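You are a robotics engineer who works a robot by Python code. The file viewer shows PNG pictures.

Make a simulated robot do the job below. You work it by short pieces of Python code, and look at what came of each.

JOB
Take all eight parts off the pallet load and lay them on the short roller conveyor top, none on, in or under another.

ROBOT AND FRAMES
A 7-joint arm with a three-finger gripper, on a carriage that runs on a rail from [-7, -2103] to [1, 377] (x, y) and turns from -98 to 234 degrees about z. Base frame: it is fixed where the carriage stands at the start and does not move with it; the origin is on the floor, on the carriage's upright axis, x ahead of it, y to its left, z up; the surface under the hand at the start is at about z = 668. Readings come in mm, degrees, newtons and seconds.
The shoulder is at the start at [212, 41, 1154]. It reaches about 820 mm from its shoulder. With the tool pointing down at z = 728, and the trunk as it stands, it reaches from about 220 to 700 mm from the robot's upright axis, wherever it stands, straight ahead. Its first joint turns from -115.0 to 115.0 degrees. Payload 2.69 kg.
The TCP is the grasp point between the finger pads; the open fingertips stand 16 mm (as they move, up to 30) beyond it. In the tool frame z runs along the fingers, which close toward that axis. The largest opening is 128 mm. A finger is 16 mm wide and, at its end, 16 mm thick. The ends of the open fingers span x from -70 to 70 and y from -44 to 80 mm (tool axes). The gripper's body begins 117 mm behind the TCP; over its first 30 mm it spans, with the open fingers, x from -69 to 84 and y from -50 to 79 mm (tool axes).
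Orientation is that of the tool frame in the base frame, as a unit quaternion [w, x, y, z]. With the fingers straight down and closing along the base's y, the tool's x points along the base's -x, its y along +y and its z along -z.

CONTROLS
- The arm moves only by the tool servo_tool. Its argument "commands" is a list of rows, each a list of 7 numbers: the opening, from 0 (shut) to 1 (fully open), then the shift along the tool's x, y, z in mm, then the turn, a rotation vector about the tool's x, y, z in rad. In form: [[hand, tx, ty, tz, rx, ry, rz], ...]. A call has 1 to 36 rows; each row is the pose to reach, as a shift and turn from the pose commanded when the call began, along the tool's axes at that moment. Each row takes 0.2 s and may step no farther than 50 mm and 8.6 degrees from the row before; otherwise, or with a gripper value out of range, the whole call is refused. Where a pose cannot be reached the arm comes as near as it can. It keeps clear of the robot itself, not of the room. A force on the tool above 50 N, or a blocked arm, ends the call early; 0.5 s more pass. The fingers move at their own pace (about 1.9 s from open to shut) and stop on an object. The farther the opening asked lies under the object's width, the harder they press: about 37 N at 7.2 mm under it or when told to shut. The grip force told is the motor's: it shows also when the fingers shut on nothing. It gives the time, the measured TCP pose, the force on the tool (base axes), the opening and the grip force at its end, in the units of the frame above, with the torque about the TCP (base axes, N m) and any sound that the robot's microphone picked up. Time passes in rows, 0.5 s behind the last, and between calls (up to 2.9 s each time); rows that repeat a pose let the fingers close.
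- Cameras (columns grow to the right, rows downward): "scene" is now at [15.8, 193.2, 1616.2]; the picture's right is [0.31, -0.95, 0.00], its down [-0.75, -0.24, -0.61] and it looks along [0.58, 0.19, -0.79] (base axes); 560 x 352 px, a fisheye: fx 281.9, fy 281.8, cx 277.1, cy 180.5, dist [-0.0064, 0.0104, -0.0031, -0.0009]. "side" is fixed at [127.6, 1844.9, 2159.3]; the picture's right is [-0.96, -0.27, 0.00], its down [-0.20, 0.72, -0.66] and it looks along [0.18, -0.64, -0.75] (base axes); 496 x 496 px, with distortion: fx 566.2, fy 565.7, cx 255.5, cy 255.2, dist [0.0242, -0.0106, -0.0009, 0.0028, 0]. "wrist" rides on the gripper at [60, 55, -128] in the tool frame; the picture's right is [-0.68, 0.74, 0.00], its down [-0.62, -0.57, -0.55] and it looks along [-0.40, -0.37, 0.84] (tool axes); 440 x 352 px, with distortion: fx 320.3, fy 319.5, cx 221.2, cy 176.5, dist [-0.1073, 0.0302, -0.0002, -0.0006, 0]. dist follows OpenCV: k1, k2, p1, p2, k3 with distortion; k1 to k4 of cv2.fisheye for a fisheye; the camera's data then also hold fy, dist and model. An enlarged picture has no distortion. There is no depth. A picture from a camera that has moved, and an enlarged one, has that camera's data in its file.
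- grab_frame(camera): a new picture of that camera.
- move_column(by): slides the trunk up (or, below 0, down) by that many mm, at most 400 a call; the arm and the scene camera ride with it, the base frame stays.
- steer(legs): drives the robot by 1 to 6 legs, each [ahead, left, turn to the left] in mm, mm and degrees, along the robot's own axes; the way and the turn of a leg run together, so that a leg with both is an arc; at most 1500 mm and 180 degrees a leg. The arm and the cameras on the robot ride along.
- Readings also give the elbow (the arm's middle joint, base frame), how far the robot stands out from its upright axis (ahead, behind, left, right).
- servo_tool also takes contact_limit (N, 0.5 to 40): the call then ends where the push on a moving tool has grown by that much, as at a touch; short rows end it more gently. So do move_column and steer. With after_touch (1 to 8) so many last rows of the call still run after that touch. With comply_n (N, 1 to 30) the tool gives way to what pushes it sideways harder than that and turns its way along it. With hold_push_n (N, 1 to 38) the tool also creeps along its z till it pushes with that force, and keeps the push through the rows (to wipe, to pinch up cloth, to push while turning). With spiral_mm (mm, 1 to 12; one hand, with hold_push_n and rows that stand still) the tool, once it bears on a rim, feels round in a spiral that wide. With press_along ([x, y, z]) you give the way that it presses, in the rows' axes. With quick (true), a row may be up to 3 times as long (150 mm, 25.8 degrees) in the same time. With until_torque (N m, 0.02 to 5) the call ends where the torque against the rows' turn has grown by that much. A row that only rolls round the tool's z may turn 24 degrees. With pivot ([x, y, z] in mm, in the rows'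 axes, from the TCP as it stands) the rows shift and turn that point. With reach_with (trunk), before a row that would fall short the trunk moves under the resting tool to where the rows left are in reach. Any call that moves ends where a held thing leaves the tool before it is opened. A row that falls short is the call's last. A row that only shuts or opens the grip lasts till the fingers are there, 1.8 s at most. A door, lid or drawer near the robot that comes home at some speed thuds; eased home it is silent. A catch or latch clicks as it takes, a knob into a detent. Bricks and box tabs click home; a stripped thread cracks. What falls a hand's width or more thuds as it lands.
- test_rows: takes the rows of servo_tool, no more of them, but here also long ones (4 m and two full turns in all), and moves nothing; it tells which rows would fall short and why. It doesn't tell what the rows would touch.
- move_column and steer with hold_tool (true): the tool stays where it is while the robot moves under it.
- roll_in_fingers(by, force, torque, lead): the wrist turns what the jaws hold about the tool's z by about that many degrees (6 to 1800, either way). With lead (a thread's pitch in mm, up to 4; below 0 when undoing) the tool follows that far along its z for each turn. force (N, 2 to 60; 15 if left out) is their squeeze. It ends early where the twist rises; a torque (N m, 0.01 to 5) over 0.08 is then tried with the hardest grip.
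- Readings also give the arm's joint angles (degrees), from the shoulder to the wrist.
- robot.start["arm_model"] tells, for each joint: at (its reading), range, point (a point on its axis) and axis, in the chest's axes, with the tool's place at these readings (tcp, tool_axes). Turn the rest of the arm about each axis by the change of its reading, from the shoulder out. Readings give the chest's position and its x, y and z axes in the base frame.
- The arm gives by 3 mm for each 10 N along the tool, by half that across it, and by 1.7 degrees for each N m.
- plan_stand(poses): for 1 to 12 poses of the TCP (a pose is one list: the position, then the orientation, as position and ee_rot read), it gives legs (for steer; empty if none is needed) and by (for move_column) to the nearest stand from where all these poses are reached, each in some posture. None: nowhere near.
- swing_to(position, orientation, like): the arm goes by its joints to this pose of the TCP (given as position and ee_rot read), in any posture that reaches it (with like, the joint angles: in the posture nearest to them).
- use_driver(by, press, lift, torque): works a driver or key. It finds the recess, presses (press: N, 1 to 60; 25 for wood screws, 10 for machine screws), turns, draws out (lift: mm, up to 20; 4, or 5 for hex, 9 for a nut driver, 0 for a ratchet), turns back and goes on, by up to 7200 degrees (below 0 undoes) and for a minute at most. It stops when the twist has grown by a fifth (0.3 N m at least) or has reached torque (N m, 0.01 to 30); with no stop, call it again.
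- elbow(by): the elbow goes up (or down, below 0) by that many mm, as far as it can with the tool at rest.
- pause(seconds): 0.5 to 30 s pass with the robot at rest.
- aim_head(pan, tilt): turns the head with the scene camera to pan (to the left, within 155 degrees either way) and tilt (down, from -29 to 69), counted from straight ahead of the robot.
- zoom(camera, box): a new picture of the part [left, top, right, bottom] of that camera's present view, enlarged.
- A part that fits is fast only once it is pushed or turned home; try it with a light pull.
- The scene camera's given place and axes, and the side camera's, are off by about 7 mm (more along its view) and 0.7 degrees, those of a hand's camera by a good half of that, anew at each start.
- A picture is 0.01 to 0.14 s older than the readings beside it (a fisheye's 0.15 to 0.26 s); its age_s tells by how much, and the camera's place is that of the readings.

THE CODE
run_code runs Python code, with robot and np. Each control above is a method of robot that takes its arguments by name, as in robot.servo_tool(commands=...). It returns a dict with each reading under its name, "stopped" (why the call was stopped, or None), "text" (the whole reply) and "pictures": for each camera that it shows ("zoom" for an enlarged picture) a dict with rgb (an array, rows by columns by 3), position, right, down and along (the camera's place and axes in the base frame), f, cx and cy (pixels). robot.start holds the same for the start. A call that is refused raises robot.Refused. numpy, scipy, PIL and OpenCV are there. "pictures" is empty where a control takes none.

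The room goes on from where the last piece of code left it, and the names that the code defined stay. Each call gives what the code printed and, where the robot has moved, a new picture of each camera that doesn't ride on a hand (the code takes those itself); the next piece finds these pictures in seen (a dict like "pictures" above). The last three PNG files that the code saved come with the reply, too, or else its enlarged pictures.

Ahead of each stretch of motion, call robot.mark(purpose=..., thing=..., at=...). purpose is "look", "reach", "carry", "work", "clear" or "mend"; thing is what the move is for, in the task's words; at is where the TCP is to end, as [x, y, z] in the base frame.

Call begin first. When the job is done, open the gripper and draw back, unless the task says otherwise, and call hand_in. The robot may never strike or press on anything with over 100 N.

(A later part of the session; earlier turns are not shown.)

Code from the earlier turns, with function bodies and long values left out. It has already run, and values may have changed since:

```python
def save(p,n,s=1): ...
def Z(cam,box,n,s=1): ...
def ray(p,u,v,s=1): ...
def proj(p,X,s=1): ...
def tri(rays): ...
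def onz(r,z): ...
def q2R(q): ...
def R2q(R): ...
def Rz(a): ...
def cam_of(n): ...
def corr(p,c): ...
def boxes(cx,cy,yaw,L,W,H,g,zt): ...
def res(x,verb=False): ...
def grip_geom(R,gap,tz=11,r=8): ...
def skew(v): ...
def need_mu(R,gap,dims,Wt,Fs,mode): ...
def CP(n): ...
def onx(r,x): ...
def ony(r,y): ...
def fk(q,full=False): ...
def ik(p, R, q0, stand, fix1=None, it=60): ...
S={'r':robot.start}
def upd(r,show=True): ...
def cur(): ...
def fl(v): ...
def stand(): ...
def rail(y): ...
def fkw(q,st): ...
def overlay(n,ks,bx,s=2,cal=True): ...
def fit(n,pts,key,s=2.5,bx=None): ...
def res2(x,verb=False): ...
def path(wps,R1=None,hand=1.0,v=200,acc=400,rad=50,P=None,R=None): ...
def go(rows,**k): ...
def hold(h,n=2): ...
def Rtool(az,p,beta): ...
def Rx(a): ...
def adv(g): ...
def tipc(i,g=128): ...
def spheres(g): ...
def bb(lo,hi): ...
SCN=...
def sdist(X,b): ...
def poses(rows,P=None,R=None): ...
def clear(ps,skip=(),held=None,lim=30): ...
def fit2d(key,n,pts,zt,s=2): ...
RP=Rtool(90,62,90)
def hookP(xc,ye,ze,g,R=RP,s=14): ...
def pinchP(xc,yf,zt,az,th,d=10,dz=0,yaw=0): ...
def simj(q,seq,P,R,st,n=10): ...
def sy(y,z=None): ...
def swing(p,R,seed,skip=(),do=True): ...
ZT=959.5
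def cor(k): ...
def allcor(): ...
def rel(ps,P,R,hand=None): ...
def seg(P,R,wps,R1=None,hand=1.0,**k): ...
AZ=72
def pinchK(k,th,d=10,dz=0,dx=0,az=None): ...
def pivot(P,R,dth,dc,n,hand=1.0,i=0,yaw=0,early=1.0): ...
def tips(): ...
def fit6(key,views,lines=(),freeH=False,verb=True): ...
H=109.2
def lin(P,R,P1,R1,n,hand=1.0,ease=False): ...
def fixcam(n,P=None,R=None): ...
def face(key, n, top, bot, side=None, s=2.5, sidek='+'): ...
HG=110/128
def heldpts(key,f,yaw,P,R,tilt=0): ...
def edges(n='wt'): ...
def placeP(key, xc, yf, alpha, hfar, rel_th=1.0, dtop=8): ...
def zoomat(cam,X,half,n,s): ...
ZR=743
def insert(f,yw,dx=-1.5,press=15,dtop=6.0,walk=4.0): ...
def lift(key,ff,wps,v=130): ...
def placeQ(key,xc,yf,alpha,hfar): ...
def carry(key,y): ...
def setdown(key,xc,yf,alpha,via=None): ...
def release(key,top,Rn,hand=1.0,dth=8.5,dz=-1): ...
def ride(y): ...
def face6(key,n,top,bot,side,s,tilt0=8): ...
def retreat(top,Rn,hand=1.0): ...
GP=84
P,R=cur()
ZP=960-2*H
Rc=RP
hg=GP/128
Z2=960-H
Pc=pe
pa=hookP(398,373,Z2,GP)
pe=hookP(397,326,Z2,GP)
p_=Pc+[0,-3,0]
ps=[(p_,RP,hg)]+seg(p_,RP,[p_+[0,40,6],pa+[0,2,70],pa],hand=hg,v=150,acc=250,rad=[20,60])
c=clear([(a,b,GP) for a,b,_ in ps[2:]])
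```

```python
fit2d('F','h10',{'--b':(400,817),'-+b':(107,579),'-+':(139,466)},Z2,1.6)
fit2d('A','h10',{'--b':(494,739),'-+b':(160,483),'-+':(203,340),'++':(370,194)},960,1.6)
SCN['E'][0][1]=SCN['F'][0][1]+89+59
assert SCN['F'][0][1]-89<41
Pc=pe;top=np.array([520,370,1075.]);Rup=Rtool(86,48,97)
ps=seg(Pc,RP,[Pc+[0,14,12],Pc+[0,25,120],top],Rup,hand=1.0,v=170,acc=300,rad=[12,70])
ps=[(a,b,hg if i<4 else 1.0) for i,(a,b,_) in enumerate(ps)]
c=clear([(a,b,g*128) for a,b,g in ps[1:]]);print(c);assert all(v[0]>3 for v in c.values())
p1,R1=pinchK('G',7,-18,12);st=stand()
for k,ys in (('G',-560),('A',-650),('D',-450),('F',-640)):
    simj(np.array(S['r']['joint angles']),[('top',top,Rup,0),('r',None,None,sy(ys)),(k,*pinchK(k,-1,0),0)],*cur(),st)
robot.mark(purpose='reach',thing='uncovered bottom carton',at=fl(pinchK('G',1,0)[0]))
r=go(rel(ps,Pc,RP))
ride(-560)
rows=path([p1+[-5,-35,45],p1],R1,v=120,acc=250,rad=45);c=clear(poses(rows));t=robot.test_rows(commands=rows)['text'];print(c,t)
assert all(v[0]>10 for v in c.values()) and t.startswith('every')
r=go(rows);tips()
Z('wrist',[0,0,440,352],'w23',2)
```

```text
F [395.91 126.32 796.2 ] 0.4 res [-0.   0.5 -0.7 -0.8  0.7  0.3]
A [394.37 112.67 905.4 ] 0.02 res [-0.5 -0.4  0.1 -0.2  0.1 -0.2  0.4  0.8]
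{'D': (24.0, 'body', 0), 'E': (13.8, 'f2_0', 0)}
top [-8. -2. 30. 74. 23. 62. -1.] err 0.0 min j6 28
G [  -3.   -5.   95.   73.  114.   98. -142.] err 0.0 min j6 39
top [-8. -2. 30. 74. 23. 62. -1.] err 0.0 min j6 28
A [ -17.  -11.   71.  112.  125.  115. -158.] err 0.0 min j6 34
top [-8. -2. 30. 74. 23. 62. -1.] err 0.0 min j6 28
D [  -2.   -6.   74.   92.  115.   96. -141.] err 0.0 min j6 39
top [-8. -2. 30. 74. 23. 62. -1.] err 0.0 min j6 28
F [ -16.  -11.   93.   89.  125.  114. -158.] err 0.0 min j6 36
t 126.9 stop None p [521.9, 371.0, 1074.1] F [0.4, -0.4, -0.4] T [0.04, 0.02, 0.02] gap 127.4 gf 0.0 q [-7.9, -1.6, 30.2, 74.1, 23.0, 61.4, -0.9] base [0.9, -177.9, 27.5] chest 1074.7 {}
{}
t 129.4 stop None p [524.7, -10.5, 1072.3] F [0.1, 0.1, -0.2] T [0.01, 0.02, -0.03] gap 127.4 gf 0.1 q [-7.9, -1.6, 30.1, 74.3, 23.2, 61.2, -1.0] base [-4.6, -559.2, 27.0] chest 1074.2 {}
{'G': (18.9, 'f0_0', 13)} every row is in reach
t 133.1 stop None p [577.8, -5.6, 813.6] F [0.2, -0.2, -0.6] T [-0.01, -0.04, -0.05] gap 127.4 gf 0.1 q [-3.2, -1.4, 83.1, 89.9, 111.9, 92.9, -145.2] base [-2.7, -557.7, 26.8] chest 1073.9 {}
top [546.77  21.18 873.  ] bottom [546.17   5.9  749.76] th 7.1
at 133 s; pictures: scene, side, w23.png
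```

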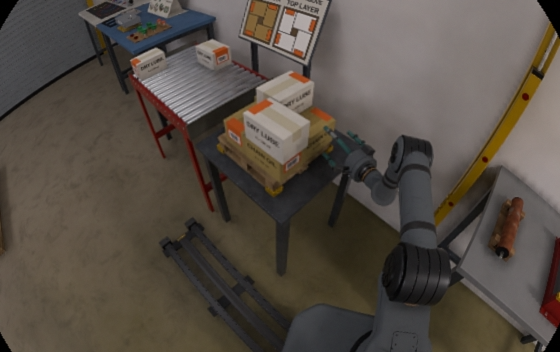

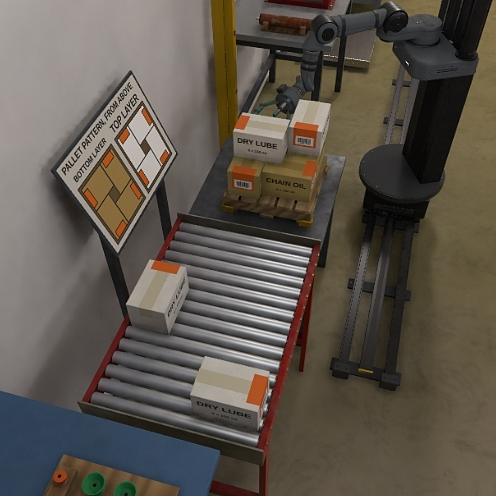

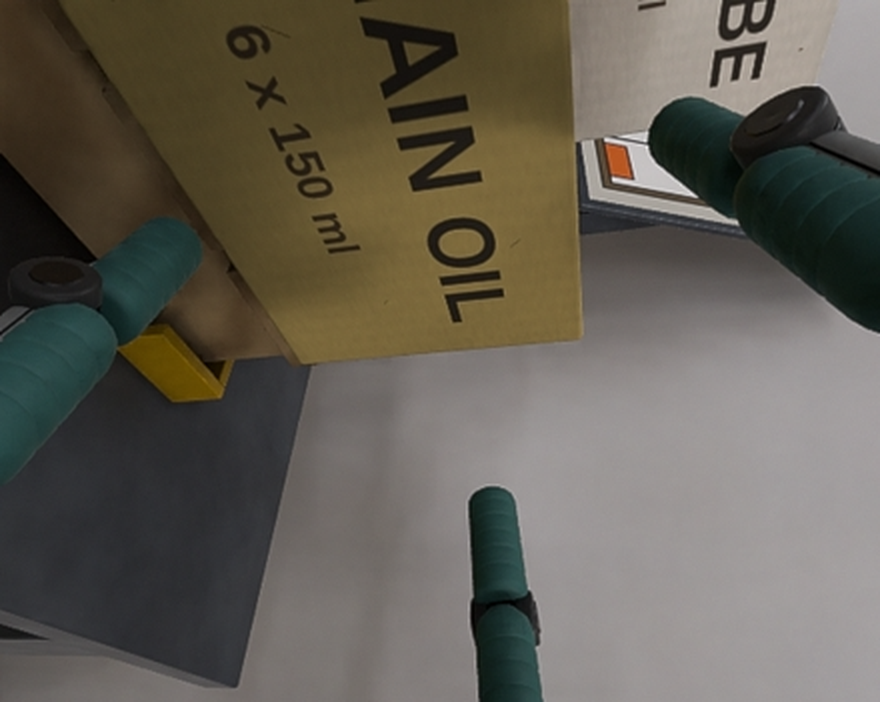

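```python
def insert(f,yw,dx=-1.5,press=15,dtop=5.5,walk=-.5):
    P,R=cur()
    p0,R0_=pinchP(f[0]+dx,f[1],f[2],AZ,6.3,dtop-6.7,0.8,yw)
    ps=seg(P,R,[p0+[0,0,5]],R0_,v=45,acc=150)
    ps+=[(p0+[0,0,.5],R0_,1.0)]
    ps+=pivot(p0,R0_,-1,[0,3,-press],4,yaw=yw)
    ps+=pivot(*ps[-1][:2],-4.8,[0,0,-1],5,yaw=yw)
    ps+=pivot(*ps[-1][:2],-.3,[0,walk,press-1.5],4,yaw=yw)
    r=go(rel(ps,P,R));tips();S['cmd']=ps[-1][:2];return r
fG=face('G','w23',[(569,0),(582,338)],[(72,0),(303,364)],[(303,364),(582,340)],s=2)
r=insert(fG[0],fG[1])
Z('wrist',[0,0,440,352],'w24',2)
```

```text
face [548.5   41.41 850.83] off [ 2.2   1.35  0.03 -0.81  0.08  0.25] rms 0.65 | top rim [  1.2  -13.66  13.28] bottom rim [  1.08 -26.99  15.12]
t 137.0 stop None p [577.7, 22.0, 794.3] F [-0.9, -4.4, 3.9] T [-0.21, 0.06, 0.16] gap 128.6 gf 1.5 q [-5.7, -1.8, 94.0, 75.1, 114.2, 96.8, -143.0] base [-2.7, -557.7, 26.8] chest 1073.7 {}
top [546.36  42.01 856.79] bottom [546.25  41.06 731.57] th 0.4
at 137 s; pictures: scene, side, w24.png
```

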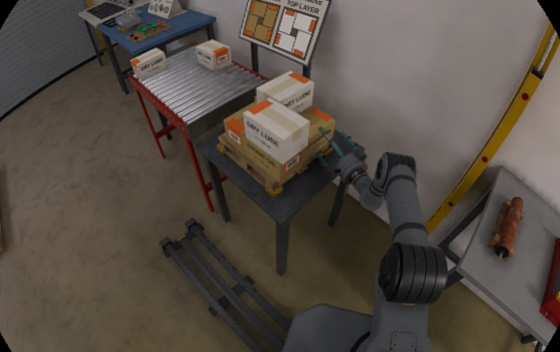

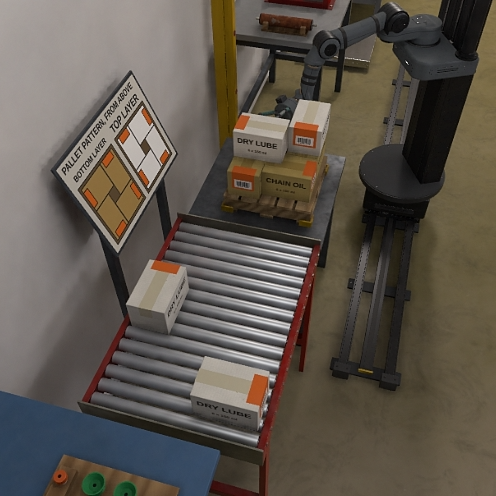

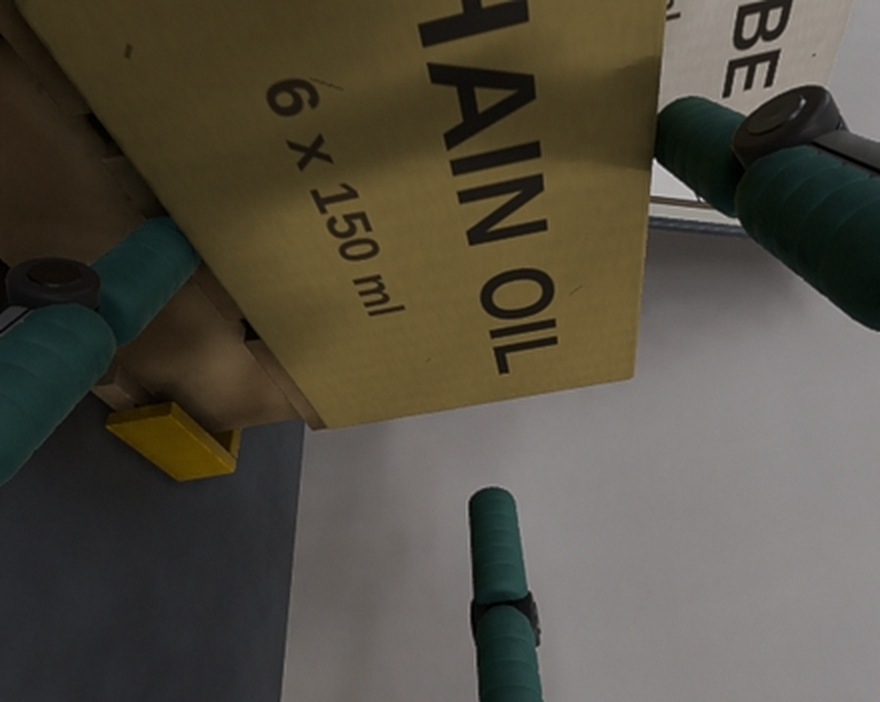

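```python
fG=face('G','w24',[(664,0),(635,378)],[(19,0),(327,429)],[(327,429),(635,378)],s=2)
assert fG[2][1]>4.5 and fG[3][1]>4.5
S['thing']='first carton of the bottom layer'
robot.mark(purpose='carry',thing=S['thing'],at=fl(placeP('G',375,969,11,0)[0]))
r=lift('G',fG,[[7,-28,22],[10,-28,230],[0,-10,280]],v=150);edges()
assert r['force'][2]<-5 and r['gripper_force']>20 and not r['stopped']
```

```text
face [547.72  42.25 849.58] off [ 1.41  2.19 -1.22 -0.33  0.1   0.05] rms 0.35 | top rim [ 1.18  7.25 -0.85] bottom rim [ 1.1   6.43 -0.88]
{'A': (5.8, 'held', 1), 'D': (-0.5, 'held', 2), 'F': (3.7, 'held', 1), 'H': (24.0, 'held', 1), 'pallet': (-0.6, 'held', 0)}
t 142.3 stop None p [574.4, 12.5, 1073.6] F [0.1, 0.9, -10.3] T [-0.91, -0.31, 0.02] gap 127.2 gf 30.4 q [-7.0, 1.1, 41.3, 111.4, 116.0, 81.1, -126.1] base [-2.7, -557.7, 26.8] chest 1074.4 {}
top [ 543.26   32.77 1135.36] bottom [ 543.81   32.11 1011.35] th 0.3
at 142 s; pictures: scene, side, wt.png
```

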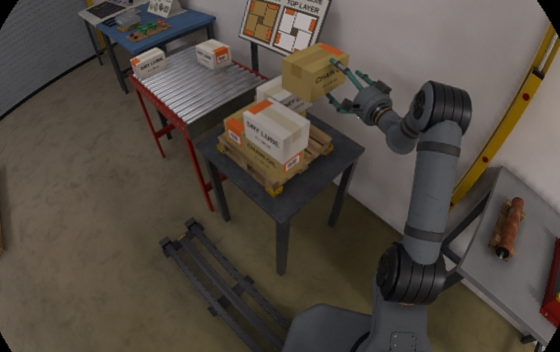

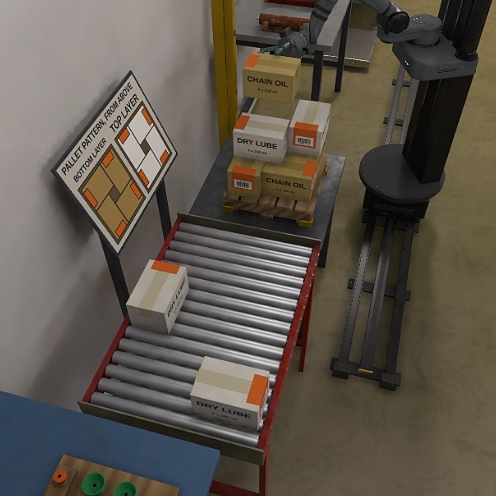

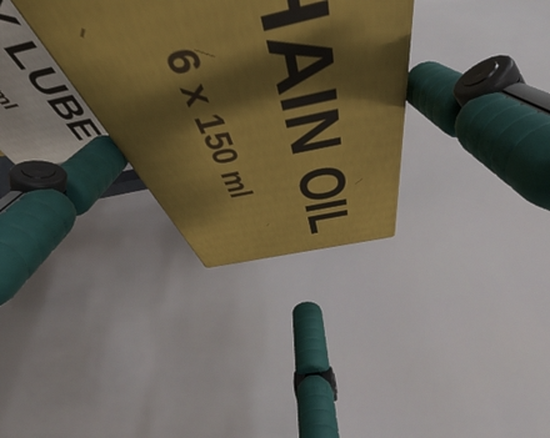

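```python
carry('G',345)
setdown('G',377,958,11)
edges()
```

```text
{'D': (33.5, 'kn2_33', 9)}
t 147.4 stop None p [579.0, 918.2, 1073.5] F [-0.1, 0.4, -10.8] T [-0.88, -0.32, 0.01] gap 127.2 gf 30.9 q [-7.0, 1.1, 41.4, 111.3, 116.0, 81.1, -126.1] base [2.2, 344.8, 27.1] chest 1073.8 {}
{'B': (14.8, 'held', 12), 'conv': (11.3, 'held', 12)}
every row is in reach
t 150.5 stop None p [405.3, 950.1, 831.0] F [0.6, 0.0, -10.9] T [-0.85, -0.34, 0.0] gap 127.2 gf 31.2 q [-20.8, -4.1, 74.1, 122.6, 122.1, 116.5, -168.1] base [2.2, 345.1, 27.1] chest 1073.8 {}
t 152.3 stop stopped in row 6: the force on the tool changed by as much as was asked; the commanded pose now lies on the row's line, as far along as the tool got p [406.4, 949.2, 815.8] F [-0.8, 0.5, -7.8] T [-0.52, -0.23, -0.01] gap 126.8 gf 31.1 q [-20.3, -4.5, 78.4, 119.3, 120.2, 119.6, -169.8] base [2.2, 345.1, 27.1] chest 1073.8 {}
top [375.35 979.5  873.13] bottom [375.16 957.06 751.52] th 10.5
lowest 738.7358754452735
at 152 s; pictures: scene, side, wt.png
```

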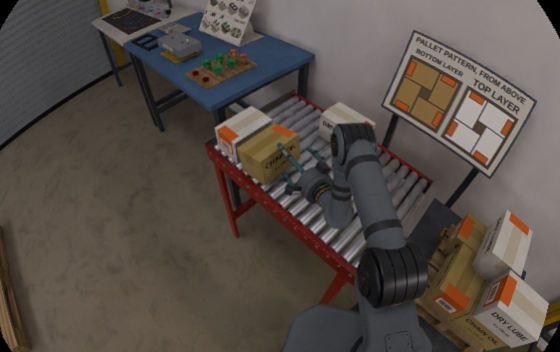

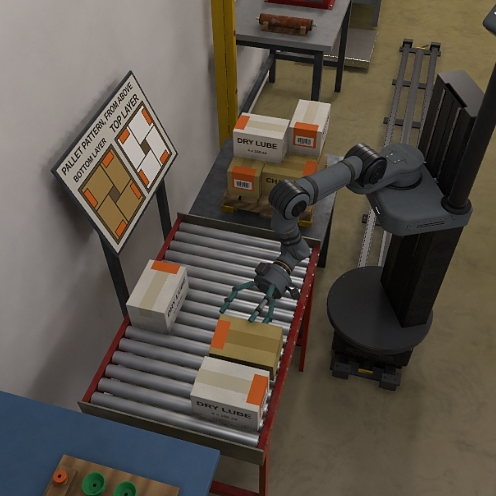

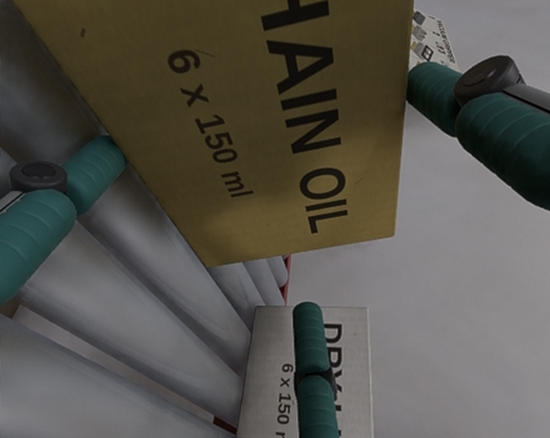

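```python
def letgo(dth=7.5,dz=-6):
    P,R=cur()
    robot.mark(purpose='clear',thing=S['thing'],at=fl(P+[0,-8,dz/2]))
    ps=[(P,R,1.0)]+pivot(P,R,dth,[0,0,dz],8,early=1.6);rows=rel(ps,P,R)
    t=robot.test_rows(commands=rows)['text'];assert t.startswith('every'),t
    r=go(rows);tips();edges()
    extra=[l for l in r['text'].split('\n') if 'sound' in l or 'thud' in l];print(extra)
    assert np.linalg.norm(r['wrist_torque'])<.2 and np.linalg.norm(r['force'])<3.5 and not r['stopped'],'not free'
def tonext(k,ys,thing,ztop=1075):
    p1,R1=pinchK(k,7,-18,12);dy=ys-stand()[1]
    retreat(np.array([p1[0],p1[1]-45-dy,ztop]),R1)
    S['thing']=thing;robot.mark(purpose='reach',thing=thing,at=fl(pinchK(k,1,0)[0]))
    ride(ys)
    rows=path([p1+[-3,-35,30],p1],R1,v=160,acc=300,rad=40);c=clear(poses(rows));t=robot.test_rows(commands=rows)['text'];print(c,t)
    assert all(v[0]>10 for v in c.values()) and t.startswith('every')
    go(rows);tips();Z('wrist',[0,0,440,352],'w23',2)
letgo()
for ys in (-640,-700,-740):
    p1,R1=pinchK('A',7,-18,12);st=stand()
    simj(np.array(S['r']['joint angles']),[('top',np.array([p1[0],p1[1]-45-ys+st[1],1075]),R1,0),('r',None,None,sy(ys)),('A',*pinchK('A',-1,0),0)],*cur(),st)
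```

```text
t 155.1 stop None p [405.2, 941.7, 814.4] F [0.0, 0.2, 0.9] T [0.0, -0.01, 0.02] gap 128.2 gf 0.1 q [-21.9, -2.3, 71.3, 124.5, 128.2, 105.7, -164.7] base [2.2, 345.1, 27.1] chest 1073.7 {}
top [373.69 979.85 867.44] bottom [373.59 939.83 749.14] th 18.7
[]
top [ -18.    0.   24.  141.  127.   82. -138.] err 0.0 min j6 82
A [ -21.   -4.   71.  114.  121.  118. -161.] err 0.0 min j6 88
top [ -23.   -0.   28.  129.  135.   74. -134.] err 0.0 min j6 74
A [ -26.   -3.   72.  101.  132.  102. -150.] err 0.0 min j6 78
top [ -26.   -0.   32.  121.  140.   68. -131.] err 0.0 min j6 68
A [ -29.   -2.   74.   91.  139.   92. -143.] err 0.0 min j6 72
at 155 s; pictures: scene, side, wt.png
```

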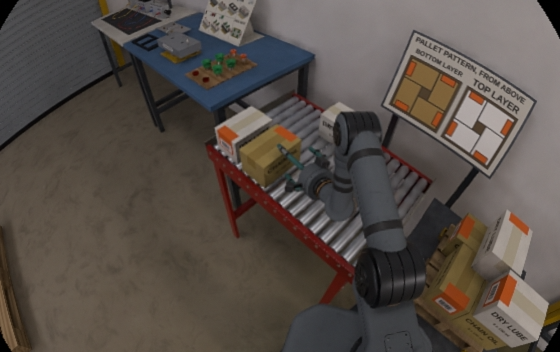

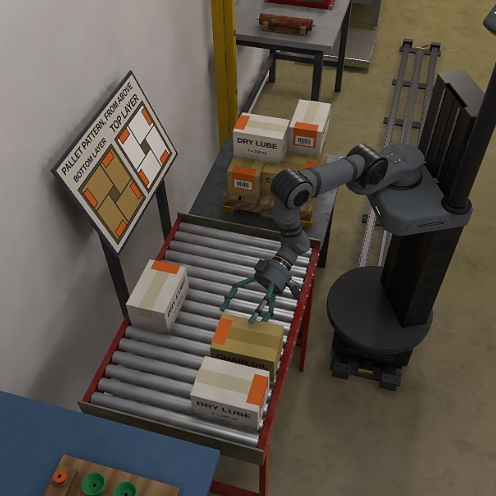

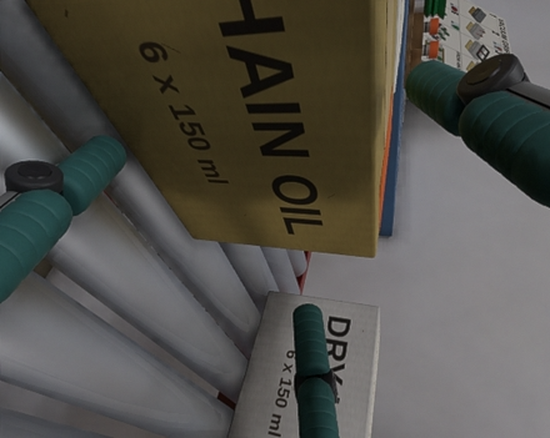

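```python
tonext('A',-690,'third carton of the top layer')
```

```text
{'G': (20.3, 'f2_0', 0), 'conv': (23.9, 'f2_0', 0)}
every row is in reach
t 157.6 stop None p [427.0, 971.9, 1074.3] F [0.1, 0.5, -0.2] T [-0.01, 0.03, -0.01] gap 128.2 gf 0.2 q [-23.2, 1.3, 27.6, 130.7, 133.2, 74.5, -133.7] base [2.2, 345.1, 27.1] chest 1073.7 {}
{'A': (36.5, 'kn2_33', 42)}
t 163.1 stop None p [418.4, -57.4, 1075.0] F [-1.1, -0.1, -0.3] T [0.0, -0.02, 0.03] gap 128.2 gf 0.1 q [-23.3, 1.3, 27.5, 130.8, 133.3, 74.5, -133.7] base [-0.4, -686.5, 27.2] chest 1074.8 {}
{'A': (18.9, 'f0_0', 7)} every row is in reach
t 165.1 stop None p [428.3, -22.8, 921.2] F [-1.0, 0.0, -0.7] T [0.01, -0.01, 0.0] gap 128.2 gf 0.1 q [-25.3, 0.8, 60.6, 116.1, 130.4, 96.3, -150.3] base [-0.5, -686.9, 27.2] chest 1074.5 {}
top [396.24   3.29 980.8 ] bottom [396.62 -11.95 856.86] th 7.0
at 165 s; pictures: scene, side, w23.png
```

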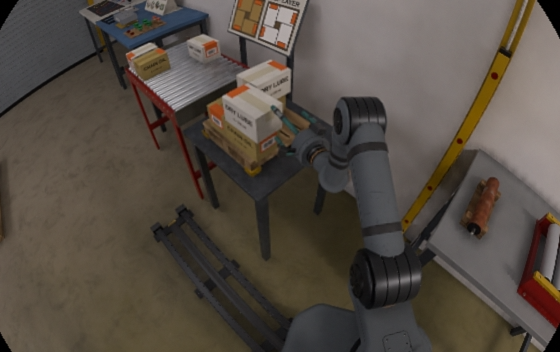

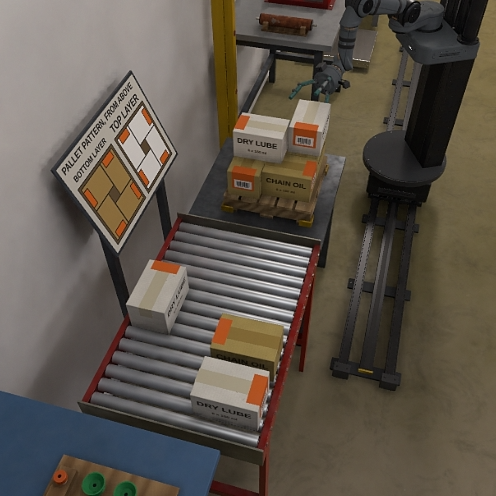

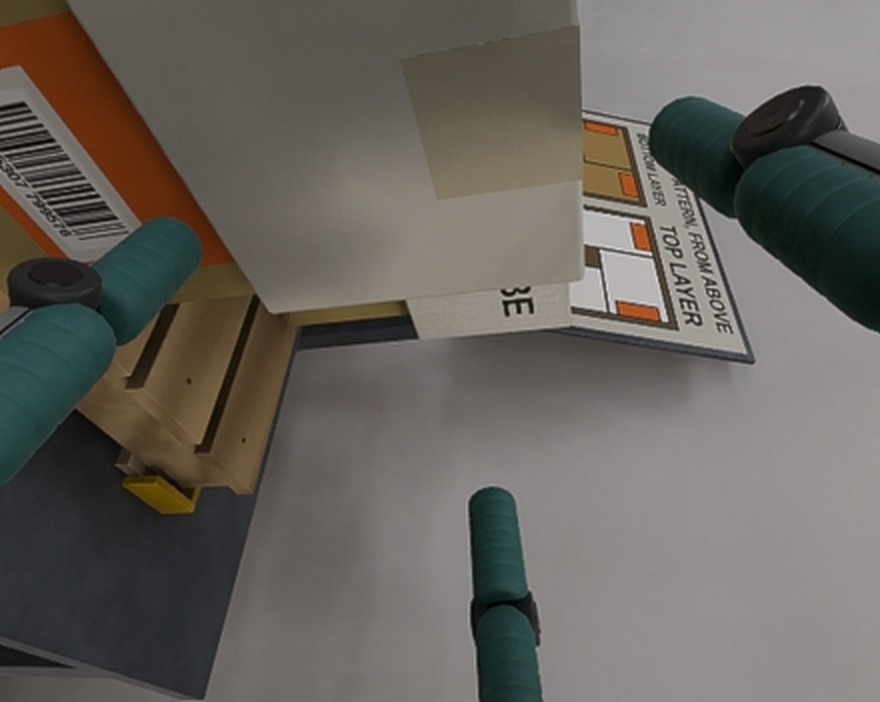

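```python
fA=face('A','w23',[(577,0),(583,276)],[(67,0),(270,314)],[(270,314),(581,281)],s=2)
r=insert(fA[0],fA[1])
Z('wrist',[0,0,440,352],'w24',2)
Z('side',[110,240,310,440],'s21',1.6)
```

```text
face [396.55  21.11 959.6 ] off [ 2.14 -2.57 -0.4  -0.15  0.01  0.13] rms 0.52 | top rim [  2.2  -11.23  12.34] bottom rim [  2.56 -24.52  13.47]
t 168.9 stop None p [425.0, 2.9, 904.0] F [-1.8, -1.3, 0.5] T [0.46, 0.13, 0.09] gap 128.3 gf 0.3 q [-26.5, -0.1, 71.6, 104.8, 128.6, 105.3, -151.7] base [-0.5, -686.9, 27.2] chest 1074.3 {}
top [393.41  20.82 966.84] bottom [392.82  22.23 841.88] th -0.6
at 169 s; pictures: scene, side, w24.png, s21.png
```

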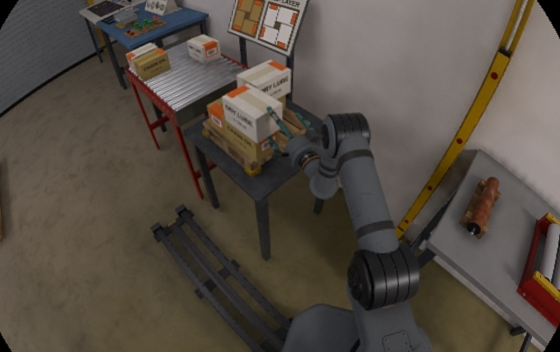

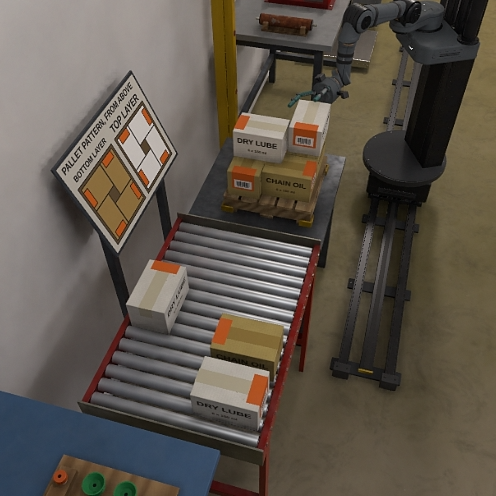

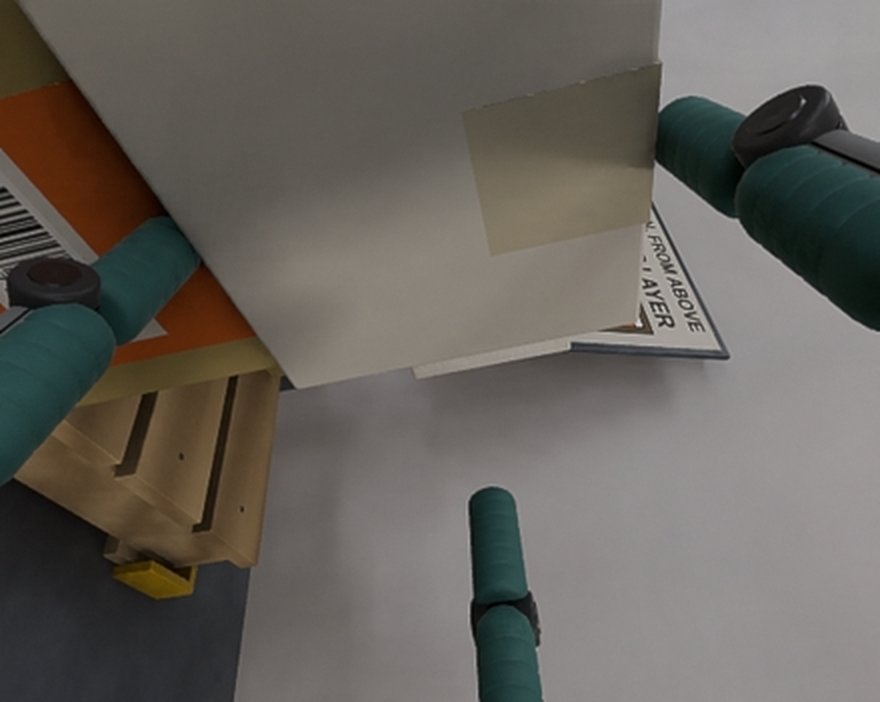

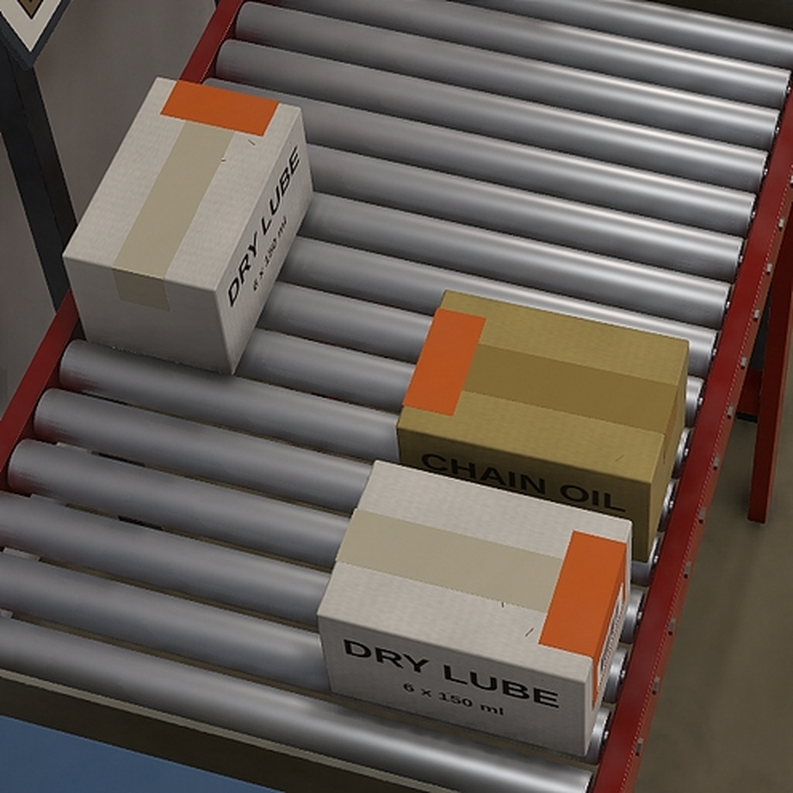

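```python
fit2d('C','s21',{'+-':(158,76),'--':(302,108),'++':(63,253),'-+':(216,290)},852,1.6)
fit2d('G','s21',{'+-':(445,290),'--':(690,341),'++':(397,424),'-+':(652,481)},852,1.6)
fit2d('B','s21',{'+-':(374,460),'--':(634,521),'++':(317,615),'-+':(590,683)},852,1.6)
fA=face('A','w24',[(664,0),(637,320)],[(16,0),(297,389)],[(297,389),(636,323)],s=2)
assert fA[2][1]>4.5 and fA[3][1]>4.5
robot.mark(purpose='carry',thing=S['thing'],at=fl(placeP('A',547,819,7,0)[0]))
r=lift('A',fA,[[-4,-4,30],[-4,0,140],[10,15,168]],v=150);edges()
for yf in (623,640,668):
  for al in (6.5,8.5):
    pa,Ra=placeQ('A',686,yf,al,-2)
    print(yf,al,clear([(pa,Ra,128)],skip=('A',)),clear([(a,b,128) for a,b,_ in pivot(pa,Ra,7.5,[0,0,-6],8,early=1.6)],skip=('A',)))
```

```text
C [683.78 916.16 797.4 ] -0.56 res [-0.7 -0.3  0.2 -0.9 -0.3  1.   0.8  0.2]
G [ 376.49 1019.45  797.4 ] 0.8 res [-0.5 -1.3  0.5 -1.  -0.2  1.4  0.2  0.9]
B [ 379.93 1167.99  797.4 ] 0.35 res [-1.6  0.3  0.7 -0.2 -0.8  0.3  1.7 -0.3]
face [397.31  22.48 959.86] off [ 2.9  -1.2  -0.14  0.64  0.04  0.26] rms 0.77 | top rim [-1.4   6.06 -0.95] bottom rim [-1.9   7.29 -0.71]
{'D': (2.5, 'held', 1), 'E': (14.5, 'held', 1), 'F': (-3.8, 'held', 0)}
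t 172.6 stop None p [438.8, 20.4, 1068.6] F [-0.1, 0.4, -7.7] T [-0.9, -0.3, 0.01] gap 126.9 gf 30.3 q [-28.5, 2.6, 41.6, 111.8, 137.9, 75.9, -132.5] base [-0.5, -686.9, 27.2] chest 1074.6 {}
top [ 407.39   40.14 1130.24] bottom [ 407.42   38.68 1006.49] th 0.7
623 6.5 {'D': (6.2, 'w6', 0), 'H': (-68.8, 'w6', 0), 'conv': (-2.6, 'kn2_33', 0), 'stop1': (0.0, 'prox2', 0)} {'D': (4.0, 'w6', 5), 'H': (-65.2, 'w6', 0), 'conv': (-4.5, 'kn2_33', 4), 'stop1': (-5.4, 'prox2', 4)}
623 8.5 {'D': (9.7, 'w6', 0), 'H': (-52.9, 'w6', 0), 'conv': (4.8, 'kn2_33', 0), 'stop1': (6.2, 'prox2', 0)} {'D': (8.9, 'w6', 4), 'H': (-49.4, 'w6', 0), 'conv': (3.3, 'kn2_33', 4), 'stop1': (-2.7, 'kn2_76', 7)}
640 6.5 {'D': (23.1, 'w6', 0), 'H': (-63.1, 'w6', 0), 'conv': (-2.6, 'kn2_33', 0), 'stop1': (8.9, 'prox2', 0)} {'D': (21.0, 'w6', 5), 'H': (-63.6, 'w6', 0), 'conv': (-4.5, 'kn2_33', 4), 'stop1': (5.6, 'prox2', 4)}
640 8.5 {'D': (26.7, 'w6', 0), 'H': (-52.5, 'w6', 0), 'conv': (4.8, 'kn2_33', 0), 'stop1': (16.7, 'prox2', 0)} {'D': (25.9, 'w6', 4), 'H': (-49.1, 'w6', 0), 'conv': (3.3, 'kn2_33', 4), 'stop1': (13.6, 'kn2_76', 7)}
668 6.5 {'H': (-35.1, 'w6', 0), 'conv': (-2.6, 'kn2_33', 0), 'stop1': (7.1, 'body', 0)} {'H': (-36.1, 'w6', 2), 'conv': (-4.5, 'kn2_33', 4), 'stop1': (8.3, 'body', 0)}
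668 8.5 {'H': (-29.9, 'w6', 0), 'conv': (4.8, 'kn2_33', 0), 'stop1': (18.2, 'body', 0)} {'H': (-29.1, 'w6', 0), 'conv': (3.3, 'kn2_33', 4), 'stop1': (19.4, 'body', 0)}
at 173 s; pictures: scene, side, wt.png
```

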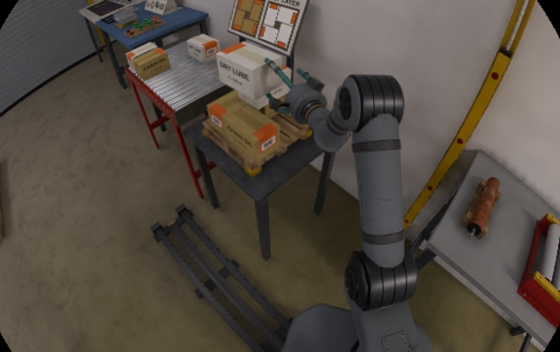

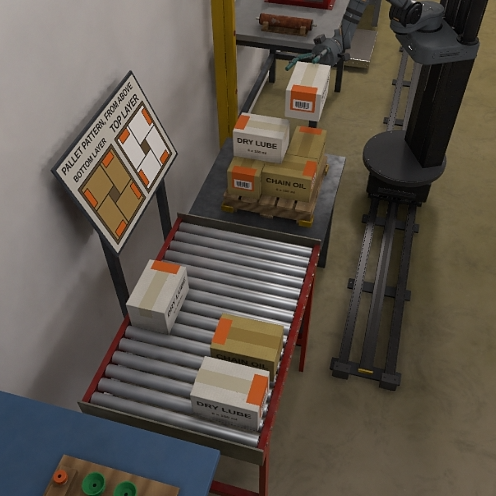

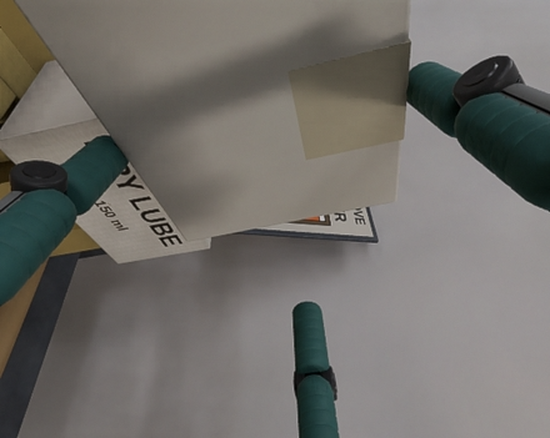

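```python
carry('A',230)
pa,Ra=placeQ('A',546,832,7,12);pf,_=placeQ('A',546,956,7,9)
robot.mark(purpose='carry',thing=S['thing'],at=fl(pf-[0,0,10]))
rows=path([pa+[0,0,135],pa],Ra,hand=HG,v=150,acc=250,rad=60)
c=clear(poses(rows),skip=('A',),held=S['held']);print(c);assert all(v[0]>5 for v in c.values())
P,R=cur();t=robot.test_rows(commands=rows+rel([(pf,Ra,HG),(pf-[0,0,20],Ra,HG)],P,R))['text'];print(t);assert t.startswith('every')
r=go(rows);assert not r['stopped']
r=go(path([pa+[0,45,0]],Ra,hand=HG,v=24,acc=150),contact_limit=6)
edges();zoomat('scene',cur()[0]+[30,70,-20],55,'h9',1.5)
```

```text
{}
t 177.7 stop None p [437.9, 939.2, 1068.7] F [0.6, -0.1, -7.7] T [-0.93, -0.27, 0.0] gap 126.9 gf 29.6 q [-28.5, 2.6, 42.0, 111.8, 137.8, 76.6, -132.8] base [-0.6, 231.3, 27.6] chest 1073.7 {}
{'C': (16.7, 'f1_0', 12), 'G': (19.7, 'held', 9), 'conv': (13.3, 'kn2_33', 14)}
every row is in reach
t 181.8 stop None p [573.4, 817.0, 833.4] F [-0.3, -0.6, -8.4] T [-0.92, -0.24, -0.02] gap 126.9 gf 30.3 q [-12.1, 7.2, 80.3, 89.8, 113.6, 90.9, -142.4] base [-0.6, 231.5, 27.6] chest 1073.7 {}
t 184.4 stop None p [571.4, 864.8, 831.9] F [0.1, -0.2, -8.1] T [-0.9, -0.23, -0.12] gap 126.9 gf 30.2 q [-15.5, 5.9, 82.9, 80.5, 120.0, 83.4, -136.1] base [-0.6, 231.5, 27.6] chest 1073.7 {}
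at 185 s; pictures: scene, side, wt.png, h9.png
```

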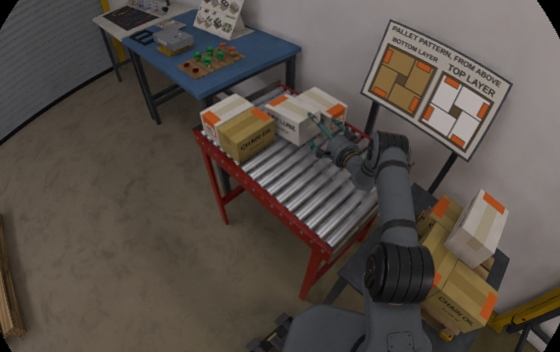

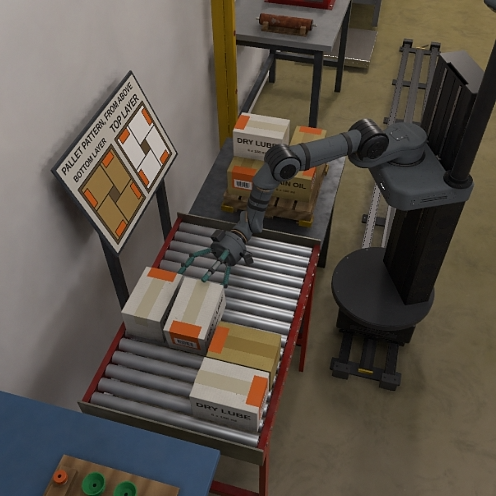

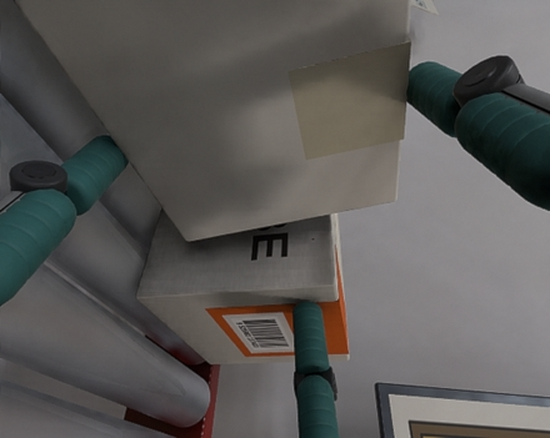

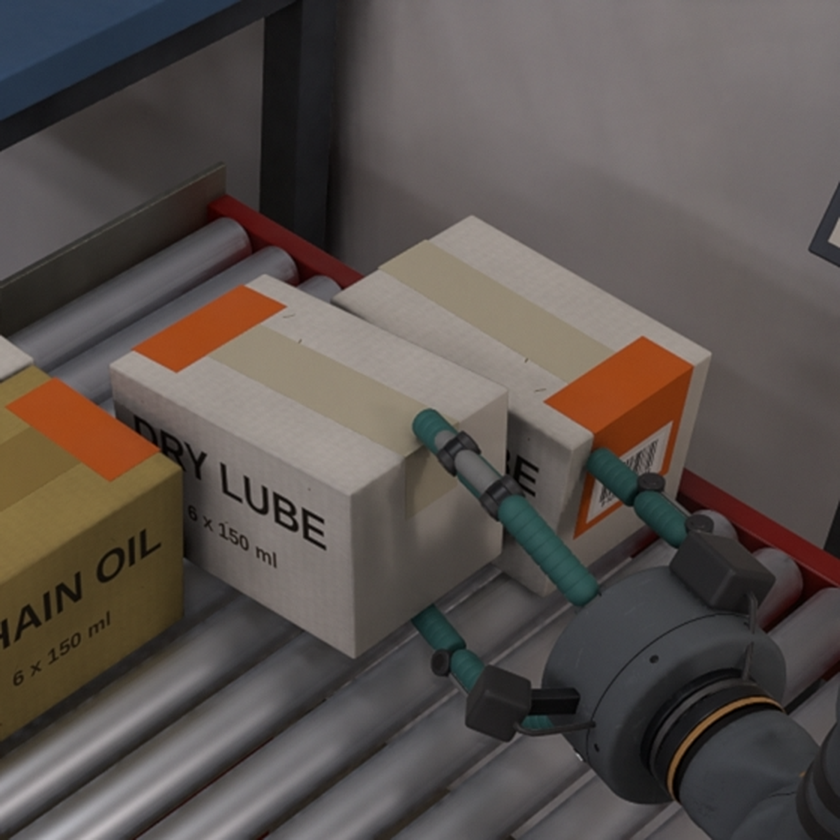

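```python
r=go(path([pf],Ra,hand=HG,v=45,acc=80));assert not r['stopped'] and abs(r['force'][1])<4
P,R=cur();r=go(path([P+[0,0,-20]],hand=HG,v=20,acc=100),contact_limit=3);tips()
P,R=cur();print('lowest',(S['held']@R.T+P)[:,2].min())
SCN['A']=[np.array([546,956+89,ZR+H/2]),SCN['A'][1],0.];SCN['C'][0][1]=939+89
edges();zoomat('scene',cur()[0]+[30,70,-20],55,'h9',1.3)
```

```text
t 188.6 stop None p [574.1, 941.1, 829.9] F [-0.3, 0.1, -7.6] T [-0.9, -0.25, 0.01] gap 126.9 gf 29.9 q [-19.1, 3.4, 90.4, 56.7, 127.4, 65.1, -121.3] base [-0.6, 231.5, 27.6] chest 1073.7 {}
t 190.7 stop stopped in row 6: the force on the tool changed by as much as was asked; the commanded pose now lies on the row's line, as far along as the tool got p [575.2, 941.2, 811.0] F [0.6, 0.6, -5.2] T [-0.53, -0.28, -0.04] gap 126.9 gf 29.4 q [-18.7, 3.0, 96.1, 49.0, 127.2, 64.2, -119.5] base [-0.6, 231.5, 27.6] chest 1073.7 {}
top [544.12 966.22 870.87] bottom [543.69 954.37 747.68] th 5.5
lowest 736.7531451081676
at 191 s; pictures: scene, side, wt.png, h9.png
```

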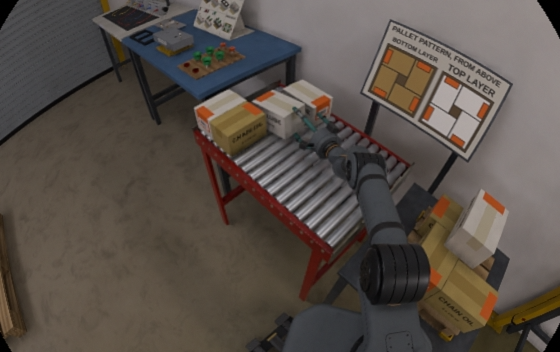

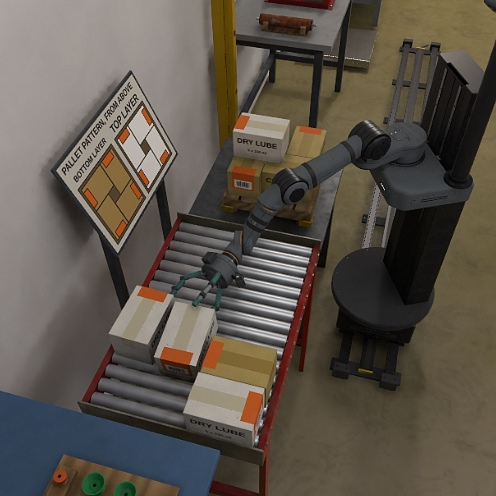

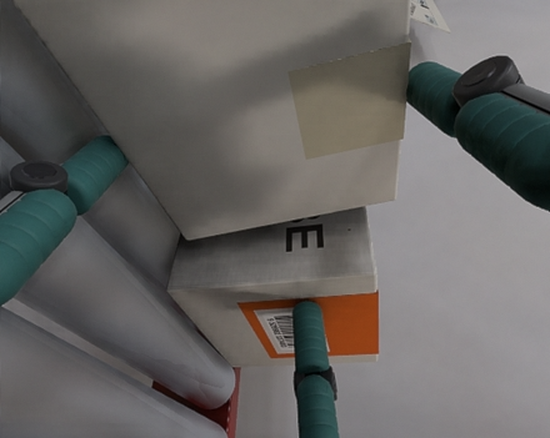

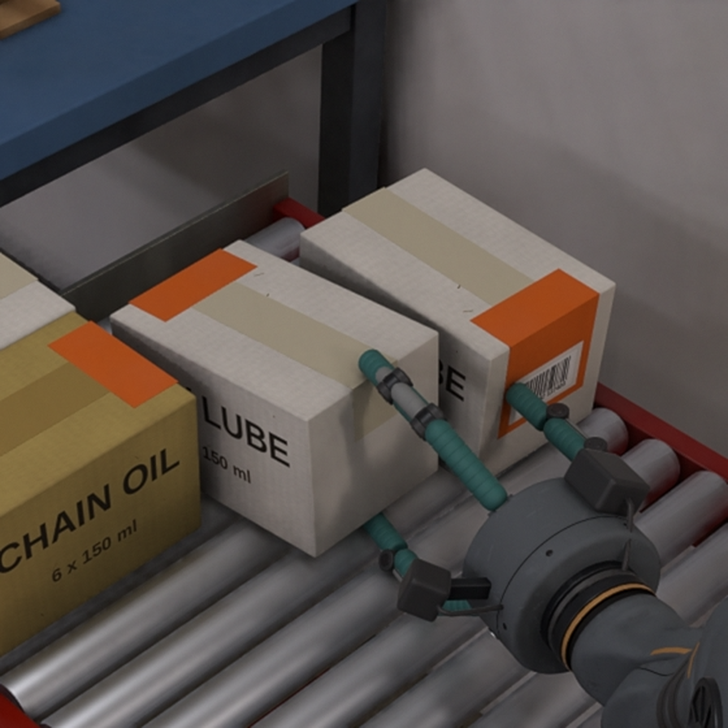

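```python
letgo(8.5,-5)
```

```text
t 193.5 stop None p [573.0, 932.6, 810.4] F [-1.7, 0.3, 2.3] T [0.02, 0.09, -0.04] gap 128.2 gf 0.1 q [-19.9, 4.4, 86.4, 61.4, 127.8, 56.4, -120.1] base [-0.6, 231.5, 27.6] chest 1075.5 {}
top [541.66 967.22 865.9 ] bottom [541.07 934.78 745.31] th 15.1
[]
at 194 s; pictures: scene, side, wt.png
```

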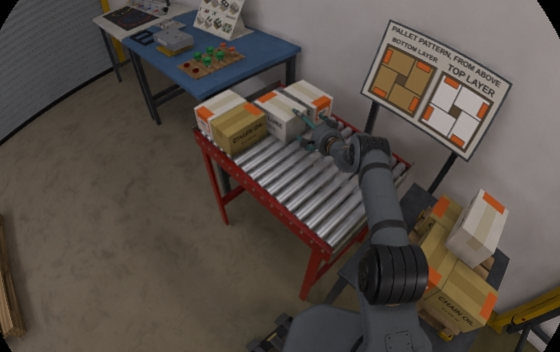

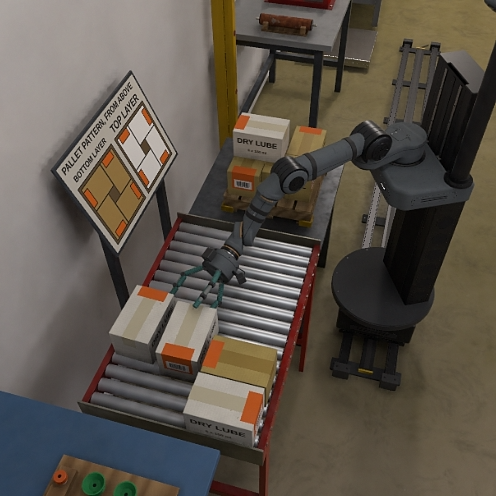

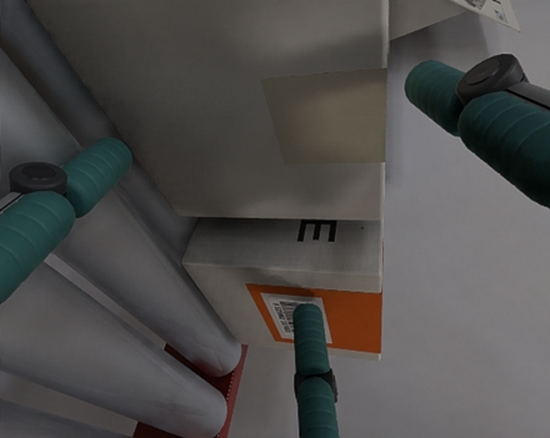

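```python
SCN['G'][0][1]=1097;SCN['B'][0][1]=1215
def retreat(top,Rn,hand=1.0):
    P,R=cur()
    robot.mark(purpose='clear',thing=S['thing'],at=fl(top))
    rows=path([P+[0,-14,45],P+[0,-35,min(170,top[2]-P[2])],top],Rn,v=220,acc=400,rad=[30,90])
    for i,row in enumerate(rows):
        if i>4: row[0]=float(hand)
    c=clear(poses(rows)[1:]);print(c);assert all(v[0]>3 for v in c.values())
    t=robot.test_rows(commands=rows)['text'];print(t);assert t.startswith('every')
    go(rows)
tonext('D',-450,'last carton of the top layer')
Z('side',[90,265,290,465],'s21',1.6)
```

```text
{'A': (20.9, 'f2_0', 0), 'C': (22.2, 'f1_0', 0), 'conv': (22.8, 'kn2_33', 0)}
every row is in reach
t 196.2 stop None p [581.4, 751.7, 1072.9] F [-0.8, 0.0, 0.3] T [0.04, 0.02, 0.03] gap 128.2 gf 0.1 q [-8.8, 13.0, 34.8, 114.7, 103.4, 75.3, -118.4] base [-0.6, 231.5, 27.6] chest 1075.5 {}
{'D': (35.2, 'kn2_33', 39)}
t 200.3 stop None p [576.4, 84.4, 1072.4] F [0.1, 0.4, 0.1] T [0.01, 0.02, -0.02] gap 128.2 gf 0.1 q [-8.9, 13.0, 35.2, 114.8, 103.5, 76.2, -119.4] base [-2.2, -441.0, 27.8] chest 1075.1 {}
{'D': (18.9, 'f0_0', 7)} every row is in reach
t 202.3 stop None p [576.9, 115.9, 920.2] F [-0.9, -0.8, -0.8] T [-0.03, 0.0, -0.03] gap 128.2 gf 0.1 q [-12.3, 13.0, 63.1, 104.3, 107.7, 88.7, -139.2] base [-2.2, -441.2, 27.8] chest 1075.1 {}
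top [545.12 142.17 979.88] bottom [545.17 126.97 855.92] th 7.0
at 202 s; pictures: scene, side, w23.png, s21.png
```

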